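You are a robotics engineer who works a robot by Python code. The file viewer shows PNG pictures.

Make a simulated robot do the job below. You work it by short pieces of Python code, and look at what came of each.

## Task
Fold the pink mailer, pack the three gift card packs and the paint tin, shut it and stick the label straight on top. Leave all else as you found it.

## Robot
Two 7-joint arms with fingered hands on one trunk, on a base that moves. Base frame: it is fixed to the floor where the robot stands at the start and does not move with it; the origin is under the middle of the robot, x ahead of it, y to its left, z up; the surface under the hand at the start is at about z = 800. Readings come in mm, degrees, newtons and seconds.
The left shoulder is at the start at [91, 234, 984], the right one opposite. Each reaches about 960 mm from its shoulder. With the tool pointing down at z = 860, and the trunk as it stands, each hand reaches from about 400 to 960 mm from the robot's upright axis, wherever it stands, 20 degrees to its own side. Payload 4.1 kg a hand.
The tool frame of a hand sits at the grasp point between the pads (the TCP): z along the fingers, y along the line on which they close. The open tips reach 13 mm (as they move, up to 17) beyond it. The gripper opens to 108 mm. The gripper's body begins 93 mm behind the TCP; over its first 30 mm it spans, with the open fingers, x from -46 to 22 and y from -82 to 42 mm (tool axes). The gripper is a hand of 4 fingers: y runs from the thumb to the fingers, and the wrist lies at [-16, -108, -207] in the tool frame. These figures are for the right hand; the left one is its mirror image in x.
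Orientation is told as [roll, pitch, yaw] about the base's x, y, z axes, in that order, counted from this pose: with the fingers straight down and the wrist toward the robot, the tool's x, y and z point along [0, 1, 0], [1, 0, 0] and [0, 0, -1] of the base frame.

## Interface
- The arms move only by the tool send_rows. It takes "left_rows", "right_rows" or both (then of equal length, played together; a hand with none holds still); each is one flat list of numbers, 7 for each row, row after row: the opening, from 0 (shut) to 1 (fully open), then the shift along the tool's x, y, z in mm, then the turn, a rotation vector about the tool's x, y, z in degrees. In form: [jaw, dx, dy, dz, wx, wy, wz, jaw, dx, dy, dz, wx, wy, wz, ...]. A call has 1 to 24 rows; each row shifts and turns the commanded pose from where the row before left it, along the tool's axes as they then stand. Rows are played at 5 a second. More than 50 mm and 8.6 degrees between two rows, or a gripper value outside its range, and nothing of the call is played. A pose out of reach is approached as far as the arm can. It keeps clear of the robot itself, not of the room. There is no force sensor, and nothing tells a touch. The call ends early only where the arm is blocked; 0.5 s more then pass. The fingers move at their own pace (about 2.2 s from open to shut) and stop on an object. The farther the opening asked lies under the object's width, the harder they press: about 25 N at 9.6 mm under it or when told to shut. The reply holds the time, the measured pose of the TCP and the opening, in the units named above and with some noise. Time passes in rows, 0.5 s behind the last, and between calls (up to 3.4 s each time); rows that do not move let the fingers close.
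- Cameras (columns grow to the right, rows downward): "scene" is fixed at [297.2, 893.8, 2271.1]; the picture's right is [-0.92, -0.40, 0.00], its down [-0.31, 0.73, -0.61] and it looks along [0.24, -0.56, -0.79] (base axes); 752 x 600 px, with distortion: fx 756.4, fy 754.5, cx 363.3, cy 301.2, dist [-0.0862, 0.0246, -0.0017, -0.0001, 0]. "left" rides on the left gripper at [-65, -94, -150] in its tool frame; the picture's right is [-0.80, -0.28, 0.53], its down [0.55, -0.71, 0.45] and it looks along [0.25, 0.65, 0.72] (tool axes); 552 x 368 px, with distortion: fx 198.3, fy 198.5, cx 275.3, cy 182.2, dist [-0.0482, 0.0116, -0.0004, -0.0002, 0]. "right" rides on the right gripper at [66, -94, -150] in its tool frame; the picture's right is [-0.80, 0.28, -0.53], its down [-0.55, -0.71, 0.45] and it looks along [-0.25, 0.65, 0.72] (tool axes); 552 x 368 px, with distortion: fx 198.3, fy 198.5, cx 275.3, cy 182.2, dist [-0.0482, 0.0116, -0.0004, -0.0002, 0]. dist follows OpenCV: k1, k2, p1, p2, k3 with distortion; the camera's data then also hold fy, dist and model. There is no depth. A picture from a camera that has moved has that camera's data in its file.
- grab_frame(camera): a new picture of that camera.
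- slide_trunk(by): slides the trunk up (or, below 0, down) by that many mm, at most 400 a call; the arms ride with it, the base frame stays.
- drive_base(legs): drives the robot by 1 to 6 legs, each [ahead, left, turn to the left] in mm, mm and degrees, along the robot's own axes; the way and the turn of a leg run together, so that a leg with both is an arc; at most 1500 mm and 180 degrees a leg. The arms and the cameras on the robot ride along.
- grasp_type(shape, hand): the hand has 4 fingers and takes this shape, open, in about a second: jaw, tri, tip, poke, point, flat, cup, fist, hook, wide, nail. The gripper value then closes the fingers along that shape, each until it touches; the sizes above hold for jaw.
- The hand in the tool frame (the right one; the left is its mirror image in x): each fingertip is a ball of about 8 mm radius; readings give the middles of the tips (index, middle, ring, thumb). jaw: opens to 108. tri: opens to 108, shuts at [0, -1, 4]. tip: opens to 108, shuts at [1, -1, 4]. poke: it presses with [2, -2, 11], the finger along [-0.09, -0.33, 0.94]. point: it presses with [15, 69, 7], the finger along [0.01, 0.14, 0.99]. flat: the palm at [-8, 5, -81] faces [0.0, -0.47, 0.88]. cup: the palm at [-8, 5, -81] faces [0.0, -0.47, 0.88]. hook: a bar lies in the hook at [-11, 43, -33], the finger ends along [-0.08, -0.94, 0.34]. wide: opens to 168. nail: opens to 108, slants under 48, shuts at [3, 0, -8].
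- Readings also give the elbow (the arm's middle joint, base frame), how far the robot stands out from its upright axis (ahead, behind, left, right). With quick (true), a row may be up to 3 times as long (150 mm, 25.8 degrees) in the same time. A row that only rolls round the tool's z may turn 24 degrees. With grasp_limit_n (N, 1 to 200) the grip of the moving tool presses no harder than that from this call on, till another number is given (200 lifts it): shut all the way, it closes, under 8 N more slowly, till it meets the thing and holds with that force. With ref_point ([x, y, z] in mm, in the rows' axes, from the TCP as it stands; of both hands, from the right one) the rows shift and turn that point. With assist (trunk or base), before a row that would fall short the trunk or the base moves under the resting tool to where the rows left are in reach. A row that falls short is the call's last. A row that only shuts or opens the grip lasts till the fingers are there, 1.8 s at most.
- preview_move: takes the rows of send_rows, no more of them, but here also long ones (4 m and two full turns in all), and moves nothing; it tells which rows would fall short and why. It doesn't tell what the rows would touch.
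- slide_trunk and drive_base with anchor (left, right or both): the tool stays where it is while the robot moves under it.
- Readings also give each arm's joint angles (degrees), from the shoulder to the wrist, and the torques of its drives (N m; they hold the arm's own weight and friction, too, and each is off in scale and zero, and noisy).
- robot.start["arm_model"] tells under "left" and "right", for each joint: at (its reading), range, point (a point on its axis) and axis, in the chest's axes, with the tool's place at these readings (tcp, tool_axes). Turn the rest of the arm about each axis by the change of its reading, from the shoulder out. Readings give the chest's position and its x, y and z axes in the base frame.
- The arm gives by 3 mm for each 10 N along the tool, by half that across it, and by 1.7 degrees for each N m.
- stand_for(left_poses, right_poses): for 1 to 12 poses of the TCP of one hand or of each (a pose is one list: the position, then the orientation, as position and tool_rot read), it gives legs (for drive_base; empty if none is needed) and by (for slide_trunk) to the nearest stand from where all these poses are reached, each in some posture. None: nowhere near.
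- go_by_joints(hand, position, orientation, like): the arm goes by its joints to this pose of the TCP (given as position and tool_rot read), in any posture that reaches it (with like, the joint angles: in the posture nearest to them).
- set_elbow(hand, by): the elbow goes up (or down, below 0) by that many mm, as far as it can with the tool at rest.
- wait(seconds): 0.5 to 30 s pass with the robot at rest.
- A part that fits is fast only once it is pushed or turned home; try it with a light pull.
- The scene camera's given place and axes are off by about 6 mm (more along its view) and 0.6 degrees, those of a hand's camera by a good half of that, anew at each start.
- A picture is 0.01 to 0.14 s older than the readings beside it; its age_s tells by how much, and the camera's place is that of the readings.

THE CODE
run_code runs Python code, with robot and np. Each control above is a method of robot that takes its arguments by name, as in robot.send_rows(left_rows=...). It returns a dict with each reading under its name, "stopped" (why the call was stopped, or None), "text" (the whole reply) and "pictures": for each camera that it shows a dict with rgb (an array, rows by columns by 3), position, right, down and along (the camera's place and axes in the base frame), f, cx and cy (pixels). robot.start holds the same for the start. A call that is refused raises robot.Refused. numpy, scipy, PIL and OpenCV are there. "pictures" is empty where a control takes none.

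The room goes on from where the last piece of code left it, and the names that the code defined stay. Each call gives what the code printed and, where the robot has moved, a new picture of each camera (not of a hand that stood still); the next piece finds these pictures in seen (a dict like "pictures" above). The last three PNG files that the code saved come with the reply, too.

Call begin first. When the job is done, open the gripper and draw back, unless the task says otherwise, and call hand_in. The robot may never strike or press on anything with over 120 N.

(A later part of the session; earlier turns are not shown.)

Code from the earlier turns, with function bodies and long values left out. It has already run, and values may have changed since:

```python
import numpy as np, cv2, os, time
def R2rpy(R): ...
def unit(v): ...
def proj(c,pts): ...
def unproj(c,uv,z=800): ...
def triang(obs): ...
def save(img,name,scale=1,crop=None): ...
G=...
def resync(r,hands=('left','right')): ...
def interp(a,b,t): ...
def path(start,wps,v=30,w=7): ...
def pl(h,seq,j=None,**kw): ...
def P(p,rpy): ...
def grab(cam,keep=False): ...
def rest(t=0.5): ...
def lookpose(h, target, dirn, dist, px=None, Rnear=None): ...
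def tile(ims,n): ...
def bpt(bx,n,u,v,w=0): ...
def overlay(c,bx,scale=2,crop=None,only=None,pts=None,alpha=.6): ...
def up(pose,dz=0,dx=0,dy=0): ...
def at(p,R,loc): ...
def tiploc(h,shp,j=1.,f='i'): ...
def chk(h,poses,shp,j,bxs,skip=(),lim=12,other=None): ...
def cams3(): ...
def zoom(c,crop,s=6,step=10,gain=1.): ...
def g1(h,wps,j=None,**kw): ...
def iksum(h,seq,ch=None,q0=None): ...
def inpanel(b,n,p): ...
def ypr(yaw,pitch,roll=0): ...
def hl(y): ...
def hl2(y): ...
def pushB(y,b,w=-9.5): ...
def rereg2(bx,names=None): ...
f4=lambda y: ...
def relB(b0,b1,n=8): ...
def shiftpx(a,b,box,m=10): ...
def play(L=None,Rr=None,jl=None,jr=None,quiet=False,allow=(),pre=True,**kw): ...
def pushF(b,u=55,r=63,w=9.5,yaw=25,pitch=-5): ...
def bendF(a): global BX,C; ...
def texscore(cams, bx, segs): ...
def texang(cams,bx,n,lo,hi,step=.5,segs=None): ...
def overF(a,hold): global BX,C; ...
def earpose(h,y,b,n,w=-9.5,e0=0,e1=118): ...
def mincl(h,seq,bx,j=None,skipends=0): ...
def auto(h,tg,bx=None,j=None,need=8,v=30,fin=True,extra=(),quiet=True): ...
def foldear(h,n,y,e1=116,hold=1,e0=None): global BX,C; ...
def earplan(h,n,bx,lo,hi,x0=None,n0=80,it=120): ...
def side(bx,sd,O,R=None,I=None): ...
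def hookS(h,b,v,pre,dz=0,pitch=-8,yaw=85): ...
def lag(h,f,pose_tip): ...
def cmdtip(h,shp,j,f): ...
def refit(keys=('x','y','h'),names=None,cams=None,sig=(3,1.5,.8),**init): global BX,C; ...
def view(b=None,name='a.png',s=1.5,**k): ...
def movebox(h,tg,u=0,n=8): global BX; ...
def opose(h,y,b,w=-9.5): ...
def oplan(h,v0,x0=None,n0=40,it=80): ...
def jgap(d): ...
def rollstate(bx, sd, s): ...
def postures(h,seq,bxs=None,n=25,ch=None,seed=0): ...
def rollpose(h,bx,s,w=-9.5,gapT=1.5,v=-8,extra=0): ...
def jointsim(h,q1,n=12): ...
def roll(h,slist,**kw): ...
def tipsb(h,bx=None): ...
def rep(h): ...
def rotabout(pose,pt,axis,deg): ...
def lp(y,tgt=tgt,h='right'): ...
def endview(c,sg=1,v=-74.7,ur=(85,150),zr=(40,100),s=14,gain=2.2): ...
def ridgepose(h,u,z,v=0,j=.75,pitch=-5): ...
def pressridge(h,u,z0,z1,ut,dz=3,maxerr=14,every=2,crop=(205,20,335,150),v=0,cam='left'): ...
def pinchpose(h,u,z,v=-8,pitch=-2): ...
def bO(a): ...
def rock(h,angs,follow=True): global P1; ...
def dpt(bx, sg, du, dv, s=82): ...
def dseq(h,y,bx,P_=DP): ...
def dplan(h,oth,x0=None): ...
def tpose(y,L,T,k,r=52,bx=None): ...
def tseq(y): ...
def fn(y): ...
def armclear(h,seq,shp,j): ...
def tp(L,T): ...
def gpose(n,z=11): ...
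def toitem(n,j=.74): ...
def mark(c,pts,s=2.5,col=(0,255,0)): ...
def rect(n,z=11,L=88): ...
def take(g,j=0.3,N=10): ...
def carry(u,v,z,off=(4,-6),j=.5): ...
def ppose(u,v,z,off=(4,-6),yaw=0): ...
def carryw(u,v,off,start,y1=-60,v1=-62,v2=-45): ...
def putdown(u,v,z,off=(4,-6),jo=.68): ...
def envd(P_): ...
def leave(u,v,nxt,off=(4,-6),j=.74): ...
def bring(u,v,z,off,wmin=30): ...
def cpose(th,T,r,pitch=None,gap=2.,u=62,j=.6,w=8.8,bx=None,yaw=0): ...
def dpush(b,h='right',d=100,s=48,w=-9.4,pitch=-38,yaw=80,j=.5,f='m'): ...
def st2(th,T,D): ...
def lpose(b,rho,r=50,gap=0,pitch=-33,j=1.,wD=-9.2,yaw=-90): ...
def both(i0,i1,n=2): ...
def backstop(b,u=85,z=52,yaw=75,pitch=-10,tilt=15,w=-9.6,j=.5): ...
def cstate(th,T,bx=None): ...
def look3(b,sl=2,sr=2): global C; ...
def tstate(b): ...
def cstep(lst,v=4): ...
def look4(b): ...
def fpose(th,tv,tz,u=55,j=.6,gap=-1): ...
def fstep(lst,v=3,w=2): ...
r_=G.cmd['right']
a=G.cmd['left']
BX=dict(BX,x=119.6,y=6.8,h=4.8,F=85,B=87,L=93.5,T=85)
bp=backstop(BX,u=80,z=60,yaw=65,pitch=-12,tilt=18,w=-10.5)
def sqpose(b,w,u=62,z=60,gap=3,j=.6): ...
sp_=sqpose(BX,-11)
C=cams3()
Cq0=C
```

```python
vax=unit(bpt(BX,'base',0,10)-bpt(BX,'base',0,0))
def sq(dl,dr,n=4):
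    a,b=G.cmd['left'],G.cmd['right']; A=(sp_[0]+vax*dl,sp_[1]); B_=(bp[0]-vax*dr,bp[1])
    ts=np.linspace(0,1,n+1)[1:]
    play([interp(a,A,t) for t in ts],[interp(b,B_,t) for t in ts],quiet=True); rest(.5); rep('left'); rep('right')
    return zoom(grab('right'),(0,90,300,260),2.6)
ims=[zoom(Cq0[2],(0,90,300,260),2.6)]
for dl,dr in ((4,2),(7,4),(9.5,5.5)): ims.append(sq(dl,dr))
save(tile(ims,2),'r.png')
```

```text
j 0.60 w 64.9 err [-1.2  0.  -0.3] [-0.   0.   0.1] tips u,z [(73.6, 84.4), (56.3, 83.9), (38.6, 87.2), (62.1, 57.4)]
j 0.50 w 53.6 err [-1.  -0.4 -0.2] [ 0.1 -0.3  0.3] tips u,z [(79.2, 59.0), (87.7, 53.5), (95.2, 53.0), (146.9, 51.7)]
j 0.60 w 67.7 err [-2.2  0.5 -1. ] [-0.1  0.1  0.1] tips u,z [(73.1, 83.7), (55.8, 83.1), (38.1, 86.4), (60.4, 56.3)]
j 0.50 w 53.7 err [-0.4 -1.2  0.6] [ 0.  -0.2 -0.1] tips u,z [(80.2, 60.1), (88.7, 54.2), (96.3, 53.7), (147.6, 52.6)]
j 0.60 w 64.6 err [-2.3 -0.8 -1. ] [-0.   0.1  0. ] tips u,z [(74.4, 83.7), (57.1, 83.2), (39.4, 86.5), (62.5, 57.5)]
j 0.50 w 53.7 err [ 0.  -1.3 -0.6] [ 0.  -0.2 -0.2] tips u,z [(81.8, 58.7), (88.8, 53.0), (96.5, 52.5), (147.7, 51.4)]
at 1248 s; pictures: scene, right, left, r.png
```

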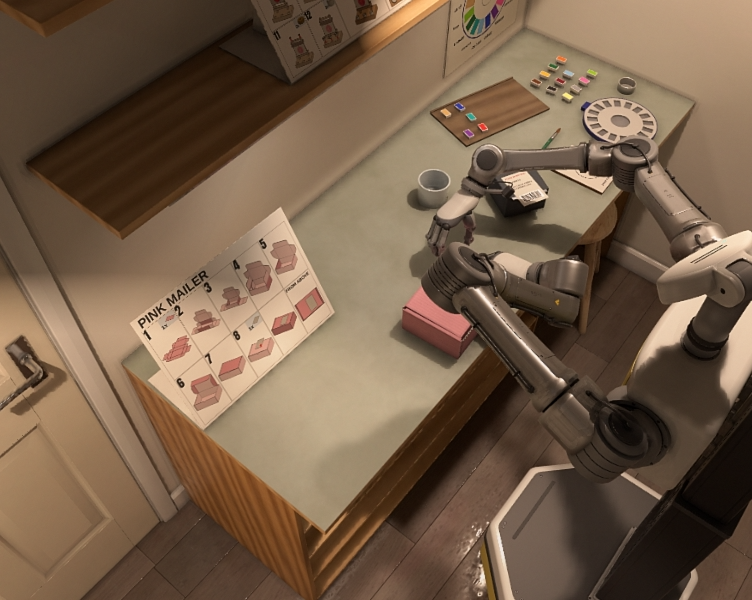

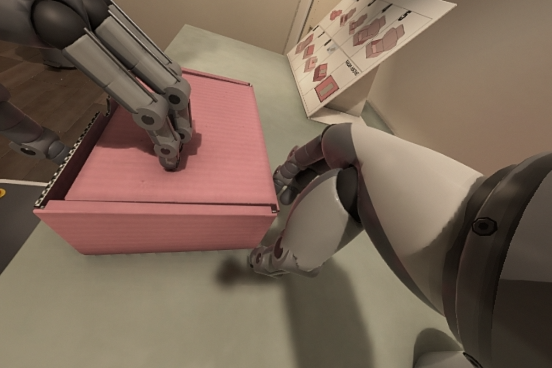

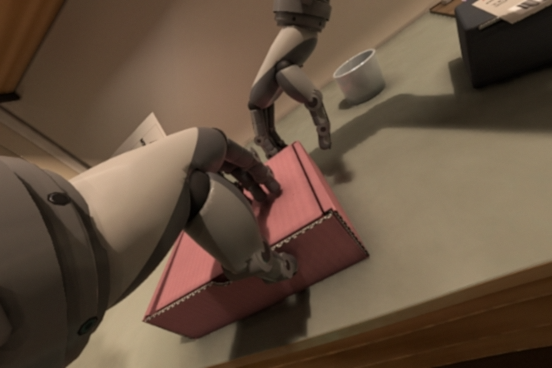

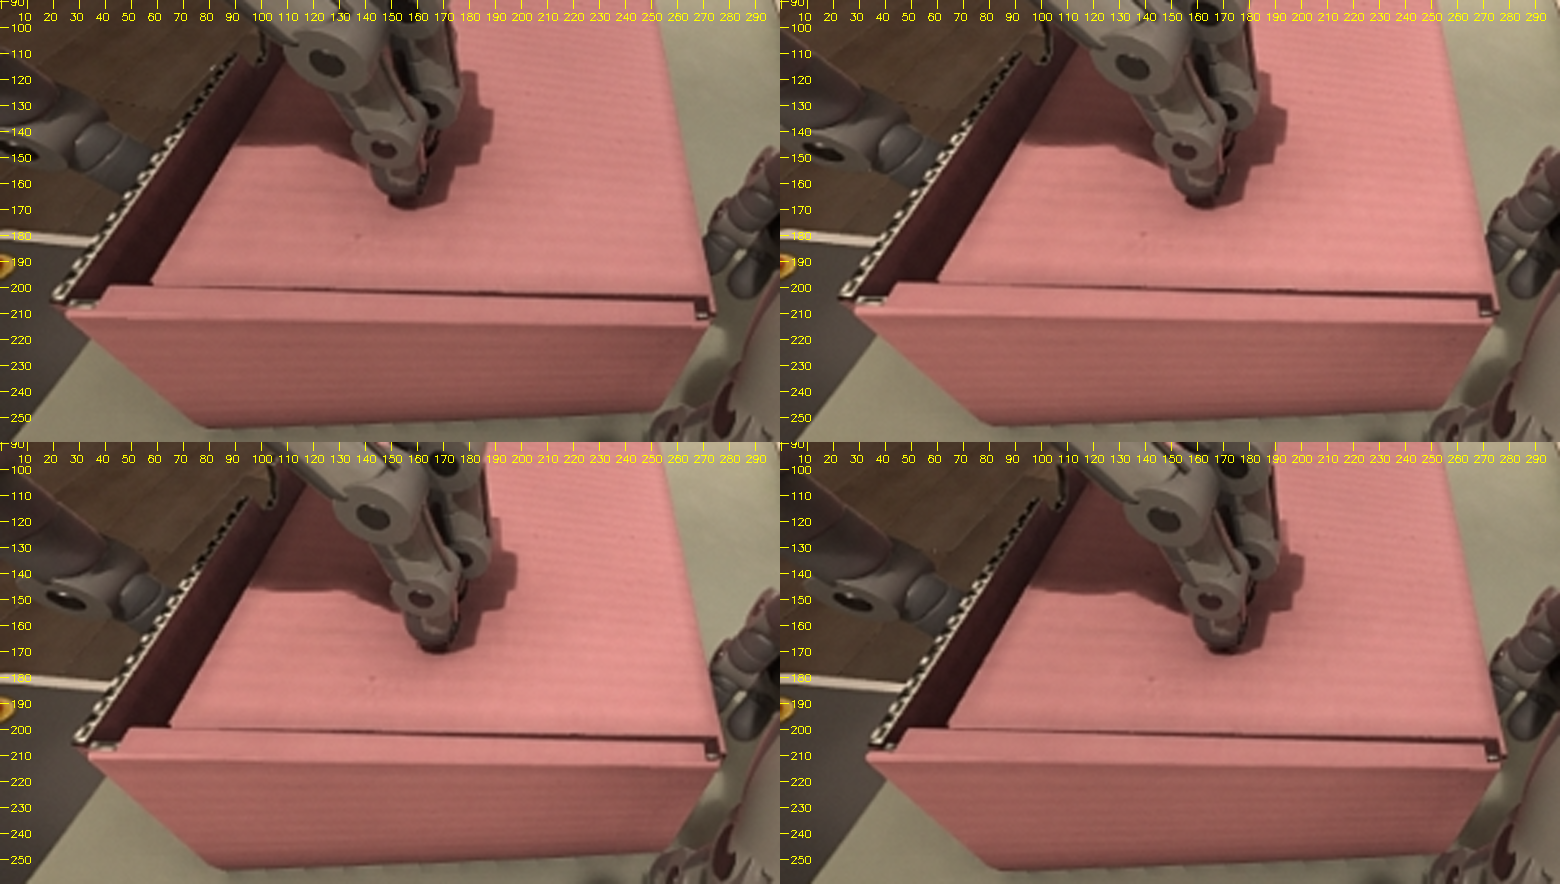

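```python
ims=[ims[0]]
for dl,dr in ((11,7),(12.5,8.5),(14,10)): ims.append(sq(dl,dr,3))
save(tile(ims,2),'r.png')
```

```text
j 0.60 w 63.8 err [-3.3 -0.3 -1.3] [-0.   0.1  0. ] tips u,z [(73.9, 83.4), (56.6, 82.9), (38.9, 86.2), (61.2, 56.1)]
j 0.50 w 53.7 err [ 0.9 -0.4  0.2] [ 0.  -0.2 -0.2] tips u,z [(79.6, 58.9), (88.0, 53.8), (95.7, 53.3), (146.9, 52.2)]
j 0.60 w 64.2 err [-1.3 -0.9 -1.4] [-0.   0.2 -0.1] tips u,z [(74.7, 83.2), (57.3, 82.7), (39.6, 86.0), (62.7, 57.5)]
j 0.50 w 53.8 err [ 2.3 -1.1  0.3] [ 0.  -0.2 -0.3] tips u,z [(81.3, 59.1), (88.9, 53.9), (96.6, 53.4), (147.7, 52.3)]
j 0.60 w 64.9 err [-2.6 -0.7 -1. ] [-0.   0.2 -0.2] tips u,z [(74.5, 83.6), (57.2, 83.1), (39.5, 86.4), (62.2, 57.3)]
j 0.50 w 53.7 err [ 1.3 -2.3  1.2] [ 0.  -0.1 -0.3] tips u,z [(82.1, 59.8), (90.0, 54.8), (97.7, 54.3), (148.8, 53.2)]
at 1253 s; pictures: scene, right, left, r.png
```

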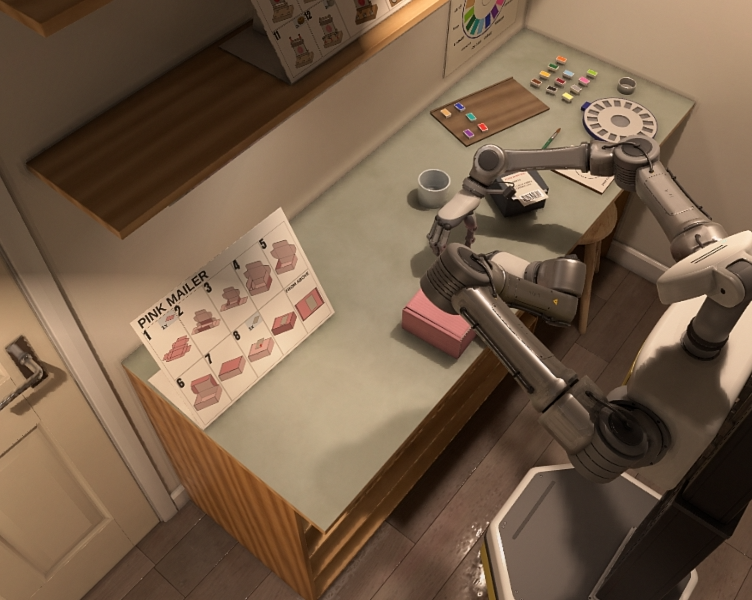

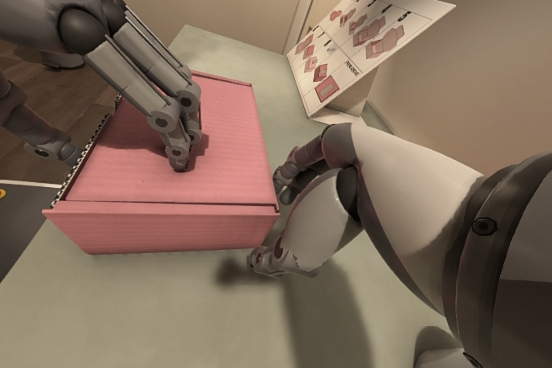

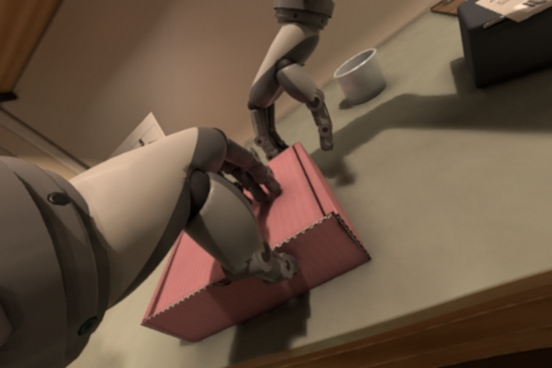

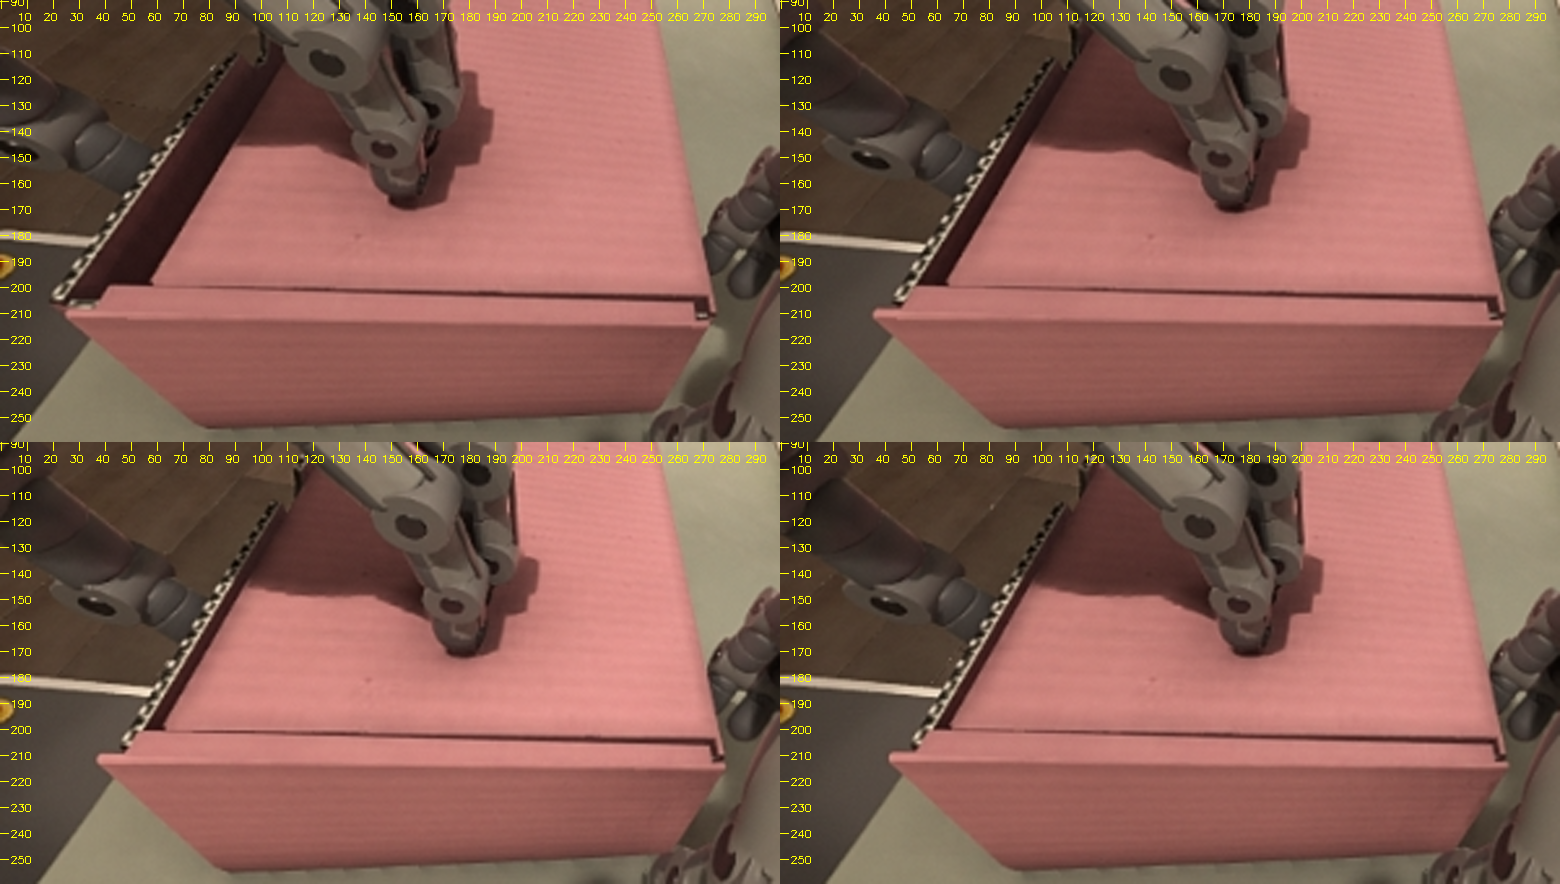

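```python
ims=[ims[0]]
robot.wait(seconds=30); ims.append(zoom(grab('right'),(0,90,300,260),2.6))
ims.append(sq(7,4,4)); ims.append(sq(-2,-1,4))
save(tile(ims,2),'r.png')
```

```text
j 0.60 w 61.8 err [-1.2  0.4 -1.9] [ 0.  -0.   0.1] tips u,z [(73.3, 82.9), (56.0, 82.4), (38.3, 85.7), (61.4, 58.6)]
j 0.50 w 53.7 err [ 0.9 -1.   1.3] [-0.   0.   0.1] tips u,z [(81.9, 60.5), (88.5, 54.8), (96.1, 54.3), (147.6, 53.3)]
j 0.60 w 64.6 err [-0.6  0.7 -2.3] [ 0.  -0.   0.1] tips u,z [(73.0, 82.5), (55.7, 82.0), (38.0, 85.3), (61.0, 55.7)]
j 0.50 w 53.4 err [ 0.2 -1.4  0.4] [ 0.  -0.1  0.3] tips u,z [(82.2, 59.7), (88.7, 54.0), (96.3, 53.5), (147.9, 52.4)]
at 1286 s; pictures: scene, right, left, r.png
```

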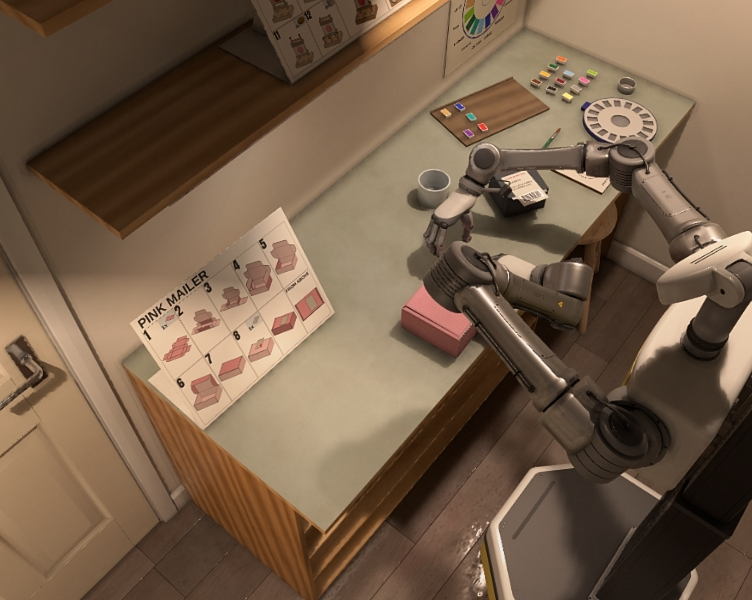

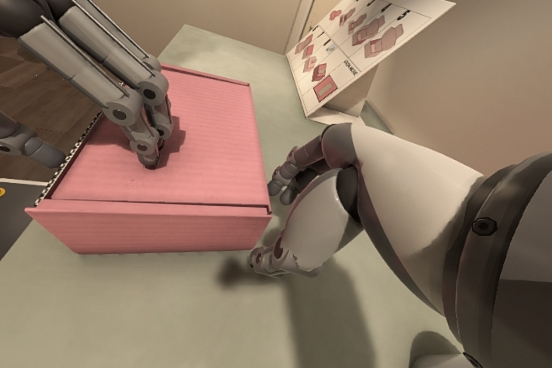

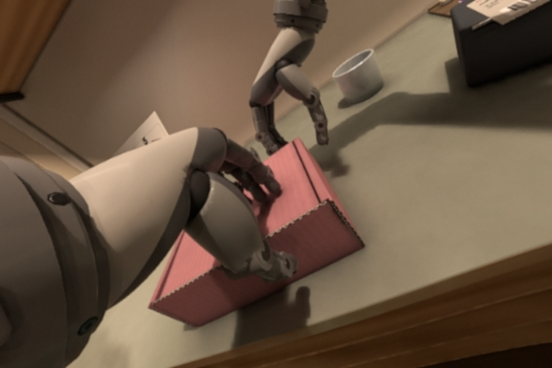

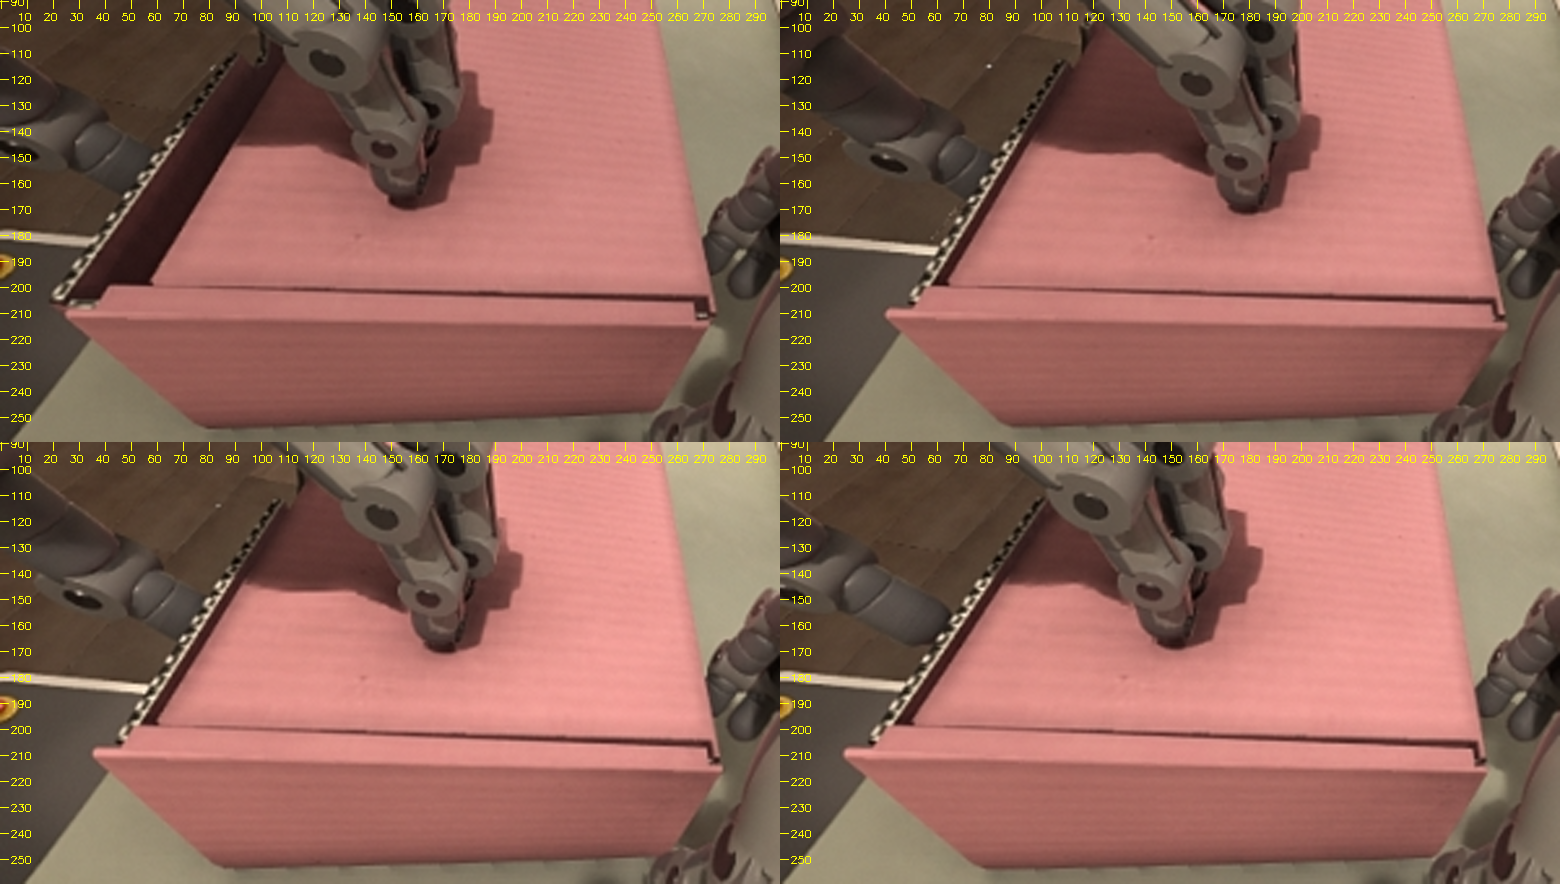

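```python
a=G.cmd['left']; r_=G.cmd['right']
play(path(a,[up(a,6,dx=-1),up(a,45,dx=-6)],v=10)[:5],path(r_,[up(r_,2,dx=8),up(r_,40,dx=10)],v=10)[:5]); resync(rest(.5))
BX=dict(BX,x=118,F=90,B=89,L=91.5,T=89)
a=G.cmd['left']; r_=G.cmd['right']
g1('right',[up(r_,100,dy=-10)])
g1('left',[up(a,80),P((70,260,220),(0,-15,-60))])
refit(('x','y','h','L','F','B')); tstate(BX)
save(tile([overlay(C[0],BX,3,(370,160,580,380)),cv2.resize(C[0]['rgb'][160:380,370:580],None,fx=3,fy=3,interpolation=cv2.INTER_CUBIC)],2),'s.png')
save(overlay(C[1],BX,2),'l.png'); save(overlay(C[2],BX,2),'r.png')
```

```text
L p [ 59.2 -63.1 119.9] rpy [ -0.1 -19.8   4.9] w 64.6 jaw err [-1.5  0.4 -0.4] [-0.1 -0.1  0.1] q [ 108   14 -103  125   49  -99  144]
R p [ 222.4 -103.    98.9] rpy [16.2 -4.1 67.5] w 53.4 jaw err [-0.4 -2.4  0.1] [ 0.  -0.1  0. ] q [ 71  57 -75  68 -46  62 128]
R p [ 221.6 -112.9  198.4] rpy [16.2 -4.1 67.8] w 53.4 jaw err [0. 0. 0.] [0. 0. 0.] q [ 78  60 -74  68 -45  69 133]
L p [ 69.8 258.2 218.6] rpy [  0.3 -15.  -60.2] w 64.6 jaw err [0. 0. 0.] [0. 0. 0.] q [ 129   86 -145  127   -2   12   95]
('x', 'y', 'h', 'L', 'F', 'B') [122.2   4.9   4.3  91.8  89.2  90. ] 2238
theta -1.8 T 89 tip v,z (-73.9, 0.2) F top inner (-76.3, 73.8)
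 thumb in T [-292.4 -136.    29.6] v,z (-45.9, 205.3)  fingers in L [[-216.6, 95.0, -154.9], [-225.4, 80.0, -154.2], [-232.3, 63.6, -157.0]]
at 1296 s; pictures: scene, right, left, s.png, l.png, r.png
```

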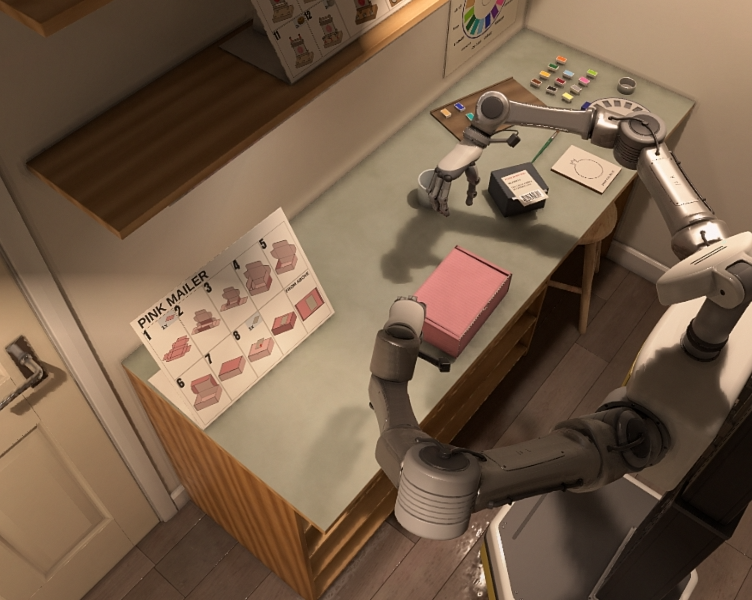

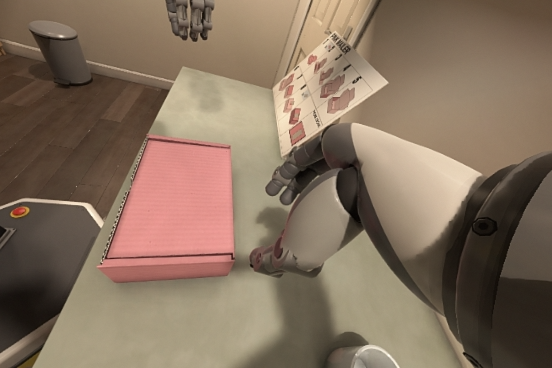

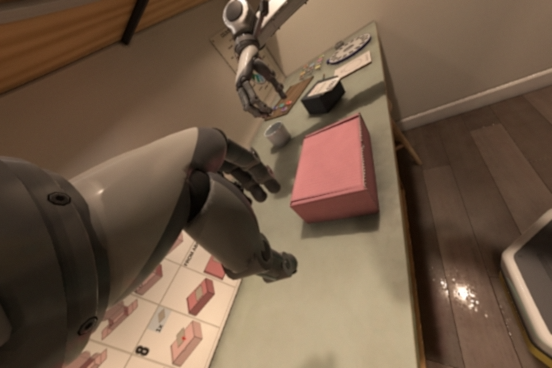

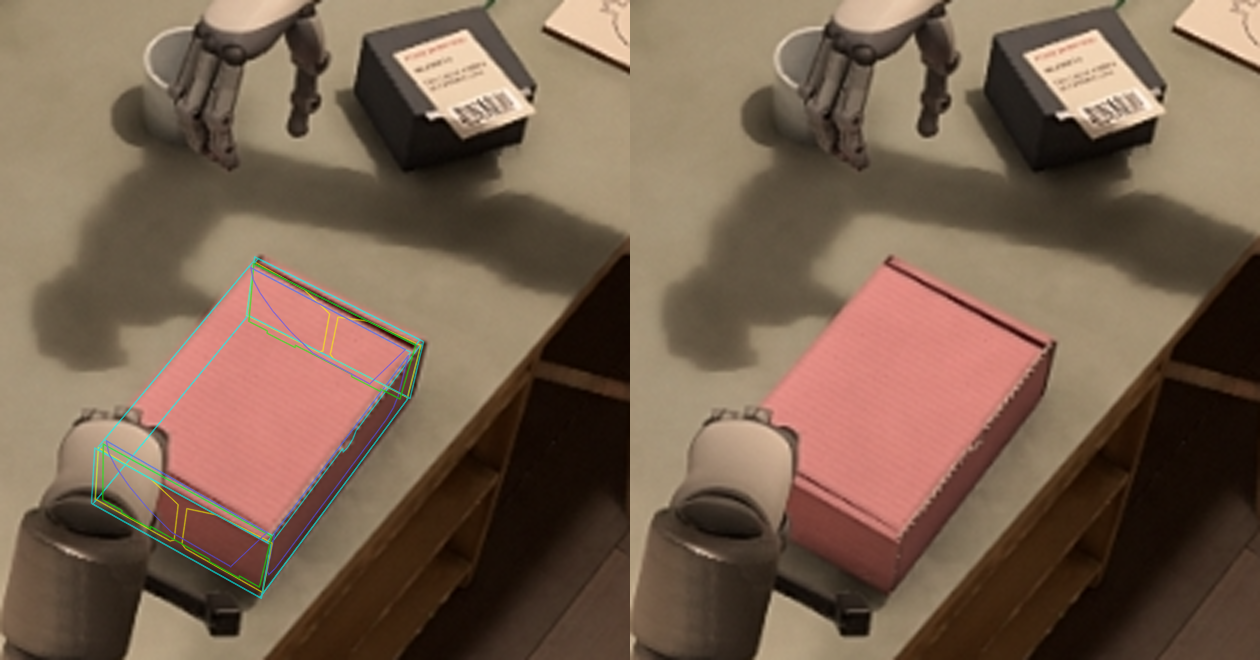

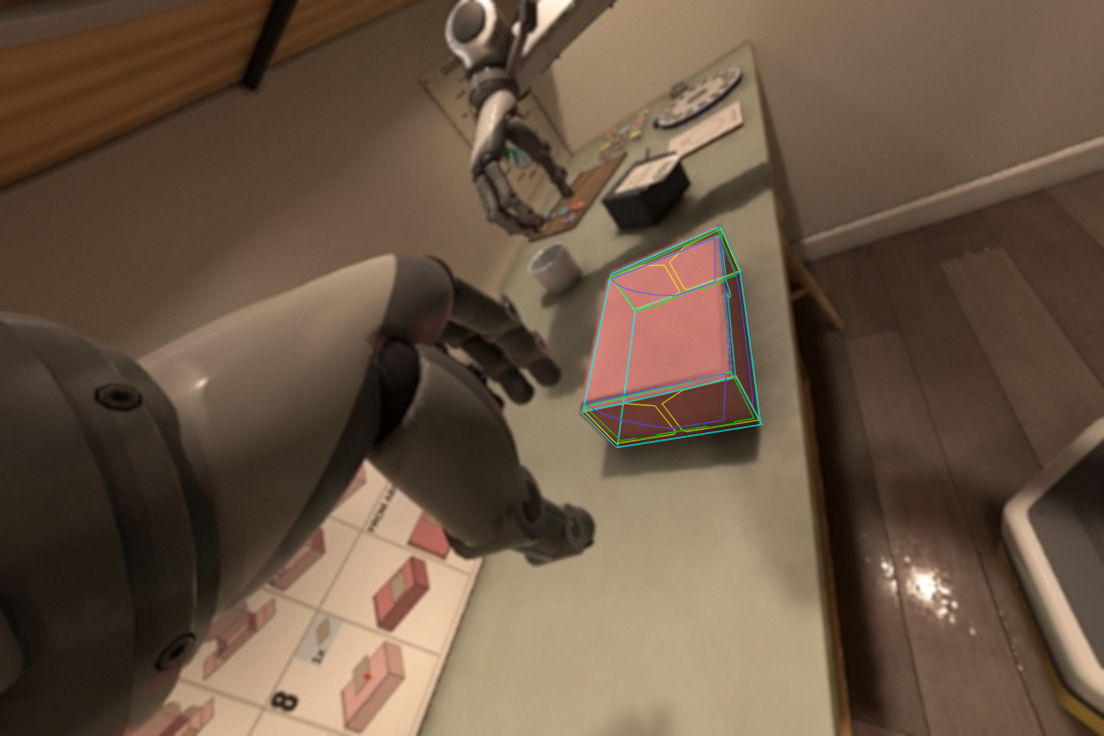

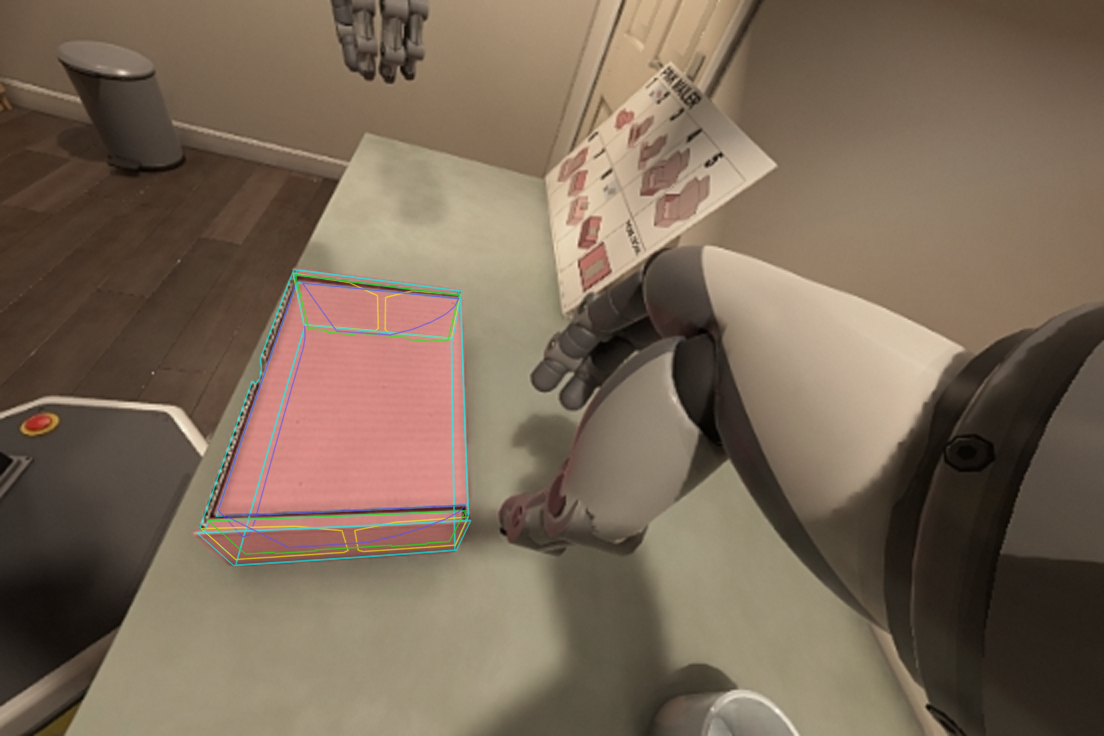

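```python
LA_=np.array([np.cos(np.radians(-33.5)),np.sin(np.radians(-33.5)),0]); LN_=np.array([-LA_[1],LA_[0],0]); LC_=np.array([184,-390,78.])
def tryl(tgt,dirn,dist,Rn,px=None,h='right'):
    po=lookpose(h,tgt,np.array(dirn,float),dist,px,Rn)
    print(np.round(po[0]),np.round(R2rpy(po[1])),mincl(h,[po],BX),iksum(h,path(G.cmd[h],[po])))
    return po
Z=np.array([0,0,1.])
V1=tryl(LC_,0.25*LA_-Z,190,ypr(0,20))
V1b=tryl(LC_,0.25*LA_-Z,190,ypr(-30,20),px=(170,200))
V2=tryl(LC_-LA_*40,LA_-0.3*Z,210,ypr(-20,-25))
V2b=tryl(LC_-LA_*40,LA_+0.6*LN_-0.2*Z,210,ypr(0,-25))
V3=tryl(LC_-LA_*30,LN_+0.4*LA_-0.2*Z,210,ypr(30,-25))
```

```text
[ 192. -486.  130.] [-22.  12. -10.] (29.8, 'printer', 'iT', 0) ('ikerr 101 margin 0', [88, 66, -94, 73, -34, 60, 130], [120, 73, -147, 77, -75, 39, 172])
[ 163. -470.  111.] [ -7.   8. -33.] (18.2, 'printer', 'iT', 0) ('ikerr 224 margin 0', [88, 66, -95, 74, -32, 59, 130], [123, 75, -147, 82, -78, 37, 172])
[  56. -426.  118.] [-11. -48. -38.] (70.5, 'printer', 'iT', 0) ('ikerr 1 margin 0', [88, 68, -94, 78, -33, 54, 129], [3, 67, -33, 133, -32, -100, 88])
[  93. -468.  101.] [  0. -54. -17.] (57.3, 'printer', 'iT', 0) ('ikerr 0 margin 25', [85, 69, -91, 78, -33, 55, 128], [-21, 55, 2, 116, -46, -32, 99])
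[ 174. -489.   97.] [  5. -53.  16.] (36.0, 'printer', 'iT', 0) ('ikerr 0 margin 45', [83, 67, -87, 74, -33, 59, 126], [-7, 71, -10, 92, 24, 21, 47])
at 1296 s; pictures: none, as the robot has not moved
```

```python
V1=tryl(LC_,0.1*LA_-Z,200,ypr(60,20),px=(170,220))
V1b=tryl(LC_,0.3*LA_-Z,200,ypr(40,10),px=(170,260))
V1c=tryl(LC_,0.3*LA_+0.3*LN_-Z,200,ypr(50,0),px=(170,260))
auto('right',V3)
c3=grab('right'); save(c3['rgb'],'r.png',2)
u_=proj(c3,[LC_])[0].astype(int); print(u_)
save(zoom(c3,(max(u_[0]-90,0),max(u_[1]-70,0),u_[0]+90,u_[1]+100),6,gain=1.5),'l.png')
```

```text
[ 264. -386.  119.] [-10.  18.  57.] (22.8, 'printer', 'iT', 0) ('ikerr 0 margin 46', [85, 63, -89, 68, -36, 65, 126], [80, 71, -89, 58, -61, 63, 116])
[ 259. -382.  133.] [-14.   5.  38.] (42.7, 'printer', 'iT', 0) ('ikerr 0 margin 35', [86, 65, -90, 71, -35, 62, 127], [86, 81, -100, 74, -60, 40, 137])
[ 248. -380.  144.] [-12.  -9.  49.] (48.9, 'label', 'tT', 0) ('ikerr 0 margin 46', [84, 65, -88, 71, -35, 62, 126], [69, 86, -83, 76, -38, 38, 108])
[180 182]
at 1300 s; pictures: scene, right, r.png, l.png
```

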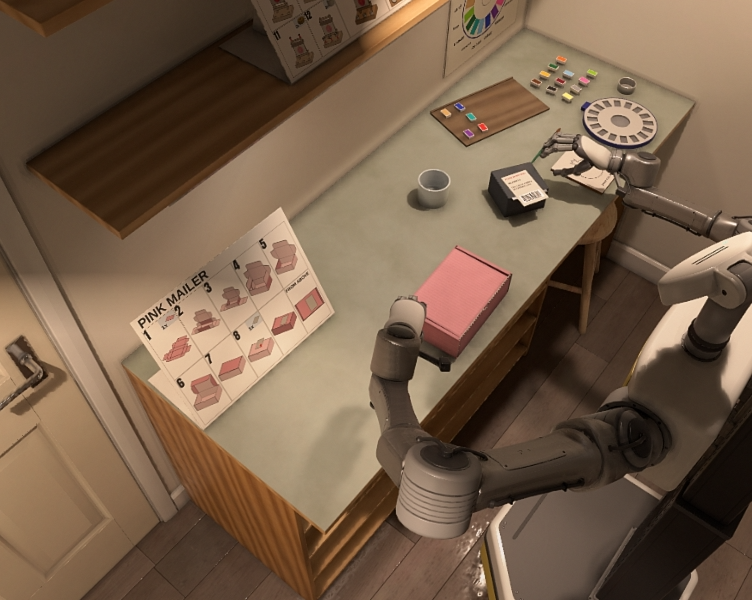

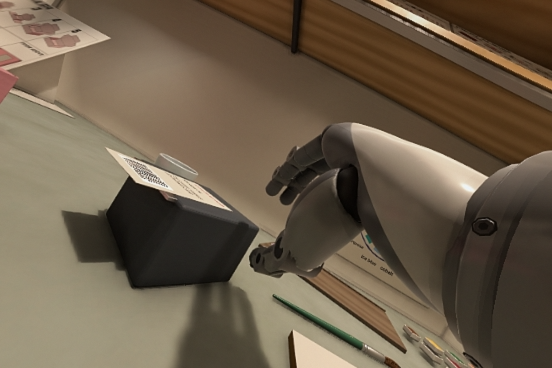

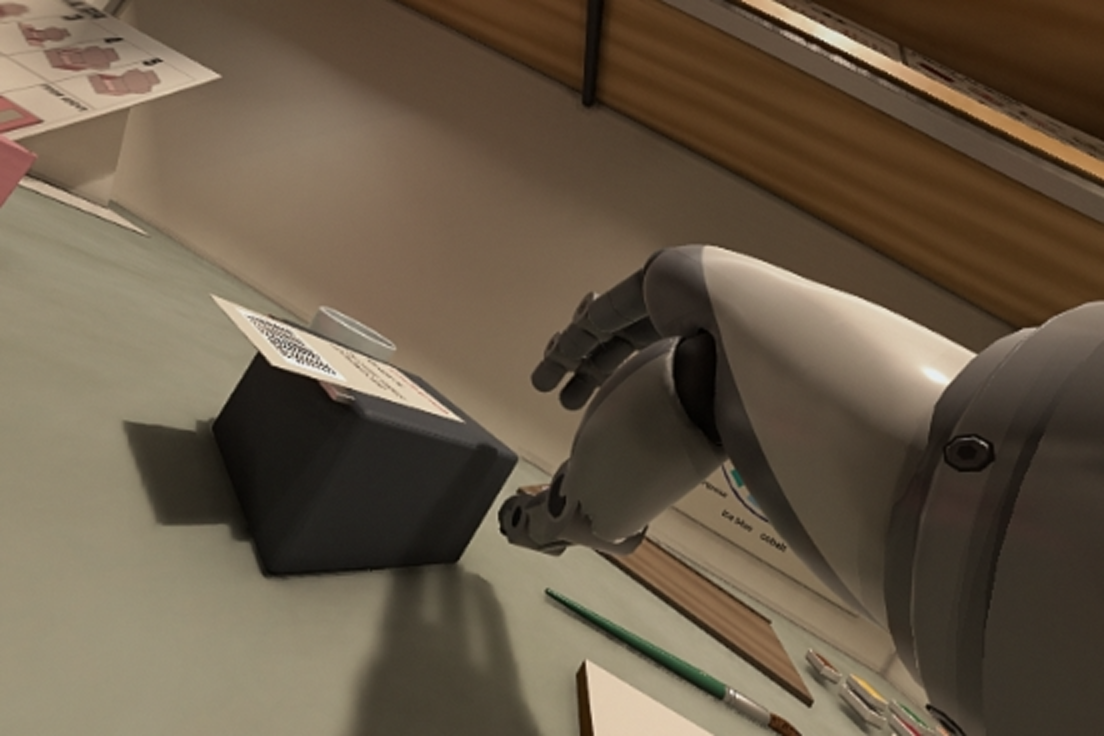

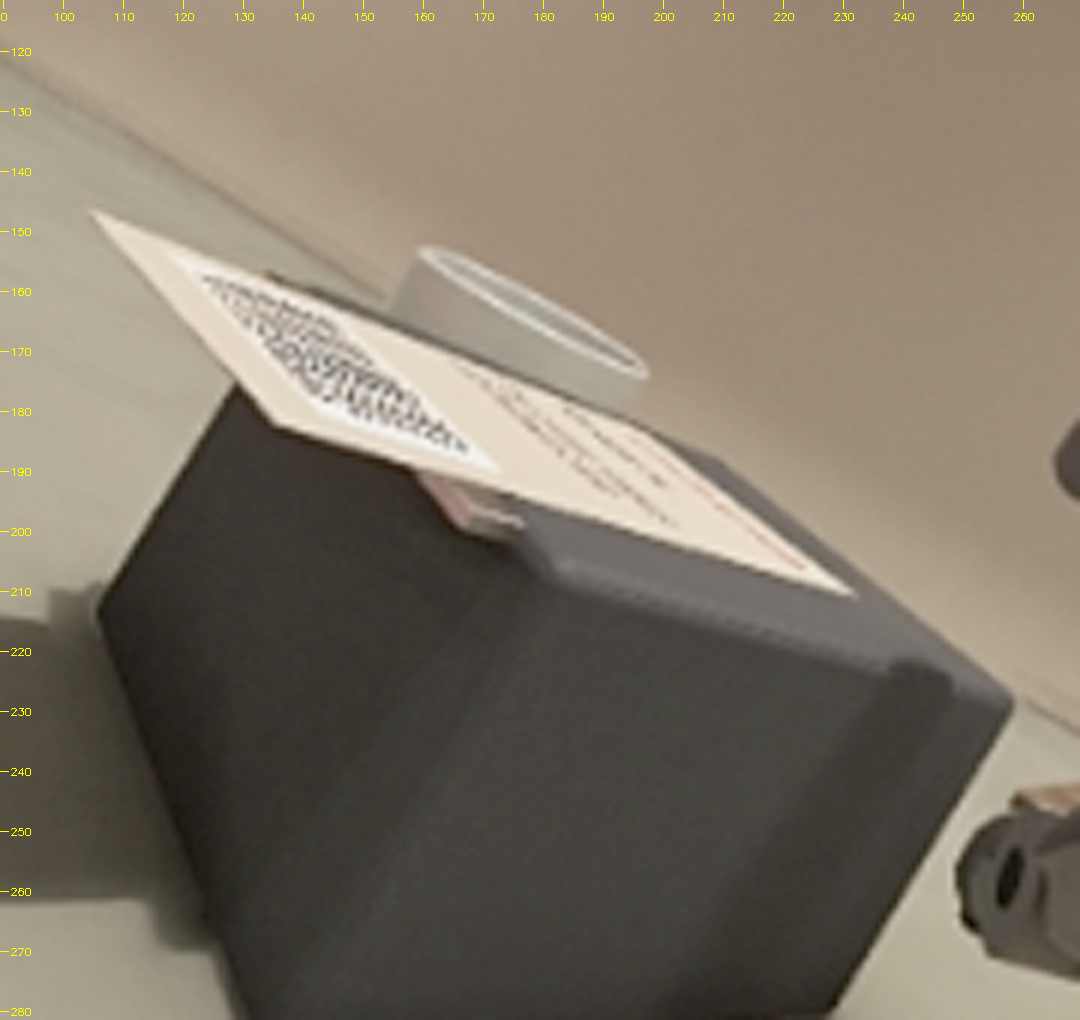

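```python
a=G.cmd['right']
g1('right',[up(a,90),up(V1b,30),V1b])
c1=grab('right'); cs1=grab('scene'); save(c1['rgb'],'r.png',2)
u_=proj(c1,[LC_])[0].astype(int); print(u_)
save(zoom(c1,(max(u_[0]-90,0),max(u_[1]-90,0),u_[0]+90,min(u_[1]+90,368)),6,gain=1.3),'l.png')
```

```text
R p [ 257.8 -384.1  134.4] rpy [-14.3   4.9  38.3] w 53.2 jaw err [0. 0. 0.] [0. 0. 0.] q [ 76  81 -82  74 -70  47 141]
[168 260]
at 1305 s; pictures: scene, right, r.png, l.png
```

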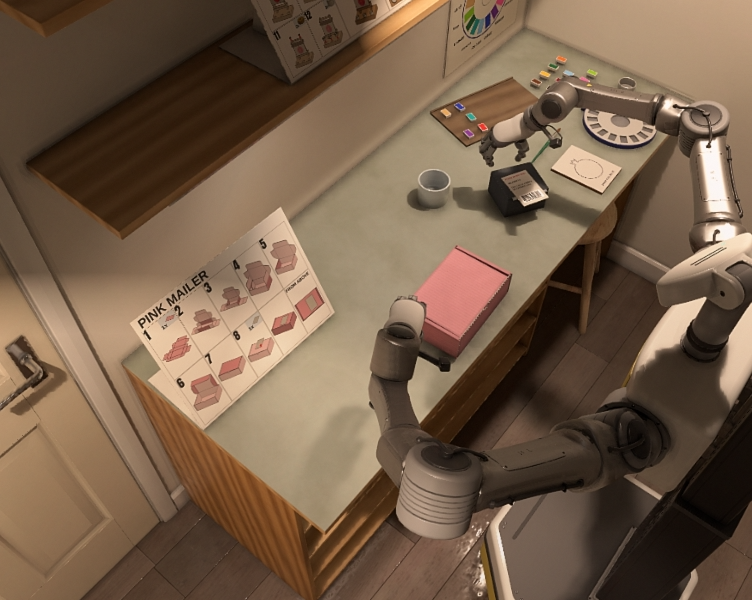

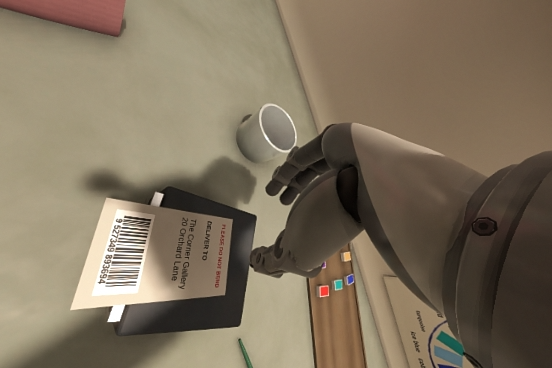

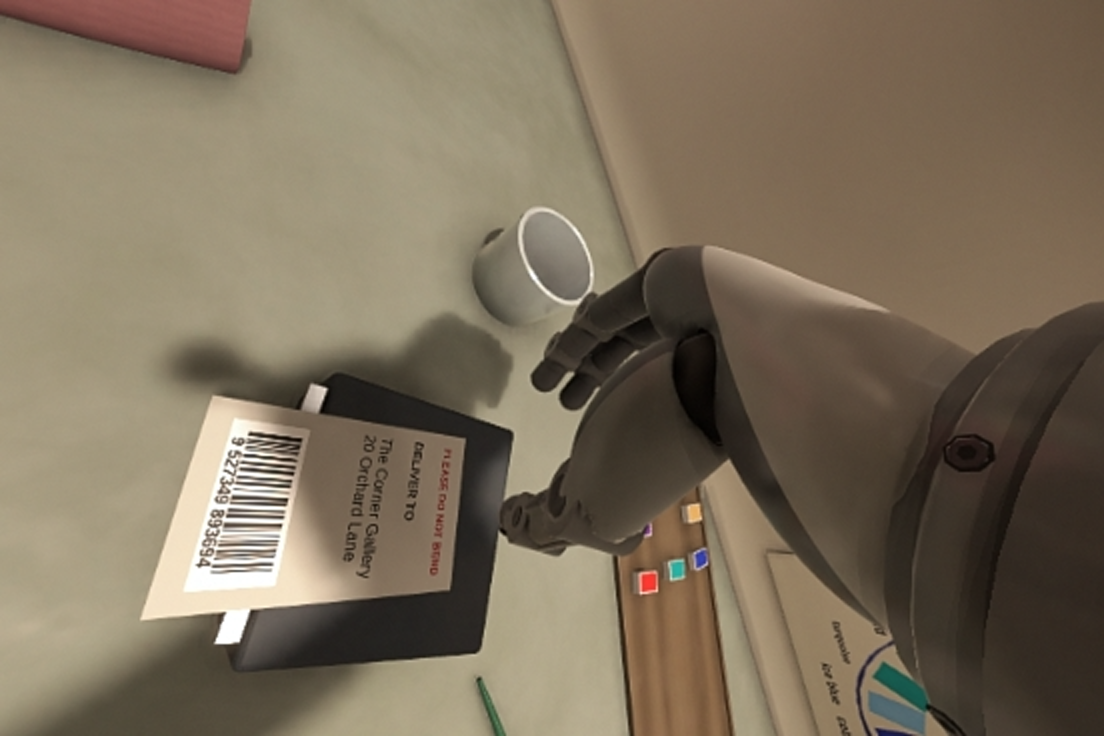

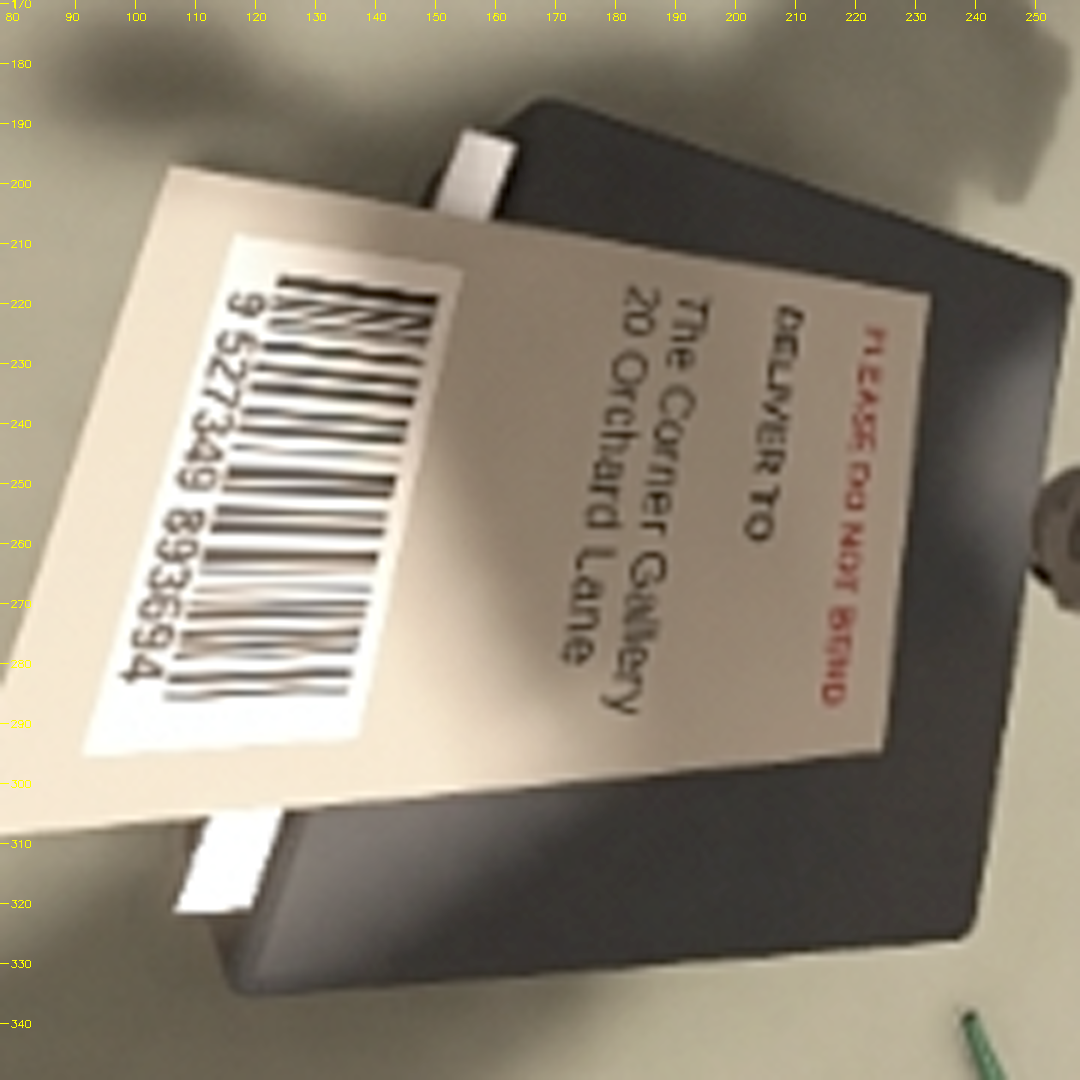

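```python
ob={'FL':((105.7,197),(104.2,146.2)),'FR':((70.3,309.6),(135,182.6)),'BR':((224.6,294.4),(232,211)),'BL':((232.4,218.6),(197,183.5))}
LBP={}
for k,(p1,p3) in ob.items():
    t=triang([(c1,p1),(c3,p3)]); print(k,t); LBP[k]=np.array(t[0] if isinstance(t,tuple) else t)
for a_,b_ in (('FL','FR'),('BL','BR'),('FL','BL'),('FR','BR')):
    d=LBP[b_]-LBP[a_]; print(a_,b_,np.round(np.linalg.norm(d),1),np.round(np.degrees(np.arctan2(d[1],d[0])),1),np.round(d[2],1))
print('bar FR',triang([(c1,(106.5,321.5)),(c3,(166.5,199.5))]))
print('bar BR',triang([(c1,(119.5,320.5)),(c3,(177,199.5))]))
print('printer top BR',triang([(c1,(239.5,325)),(c3,(258.5,229))]))
print('printer top FR',triang([(c1,(117,334.5)),(c3,(181,207))]))
print('printer bottom FR, FL, BR',[np.round(unproj(c3,p,-1),1) for p in ((133,286.5),(106,213),(228,281))])
save(zoom(cs1,(480,150,560,225),12,gain=1.3),'s.png')
```

```text
FL (array([ 153.5, -325.7,   75. ]), [0.8, 0.8])
FR (array([ 121. , -394.9,   74.1]), [0.9, 0.9])
BR (array([ 224.4, -443.5,   75. ]), [0.8, 0.8])
BL (array([ 257. , -374.5,   75.4]), [0.7, 0.7])
FL FR 76.4 -115.1 -0.9
BL BR 76.3 -115.3 -0.3
FL BL 114.5 -25.2 0.4
FR BR 114.3 -25.2 1.0
bar FR (array([ 136.1, -413.5,   71.8]), [1.0, 1.0])
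bar BR (array([ 143.1, -416.9,   74.1]), [0.7, 0.7])
printer top BR (array([ 231.6, -481.3,   72.4]), [0.9, 0.9])
printer top FR (array([ 139.6, -425.2,   72.2]), [1.3, 1.3])
printer bottom FR, FL, BR [array([[ 140.9, -423.4,   -1. ]]), array([[ 204.2, -321.7,   -1. ]]), array([[ 233.1, -481.1,   -1. ]])]
at 1305 s; pictures: s.png
```

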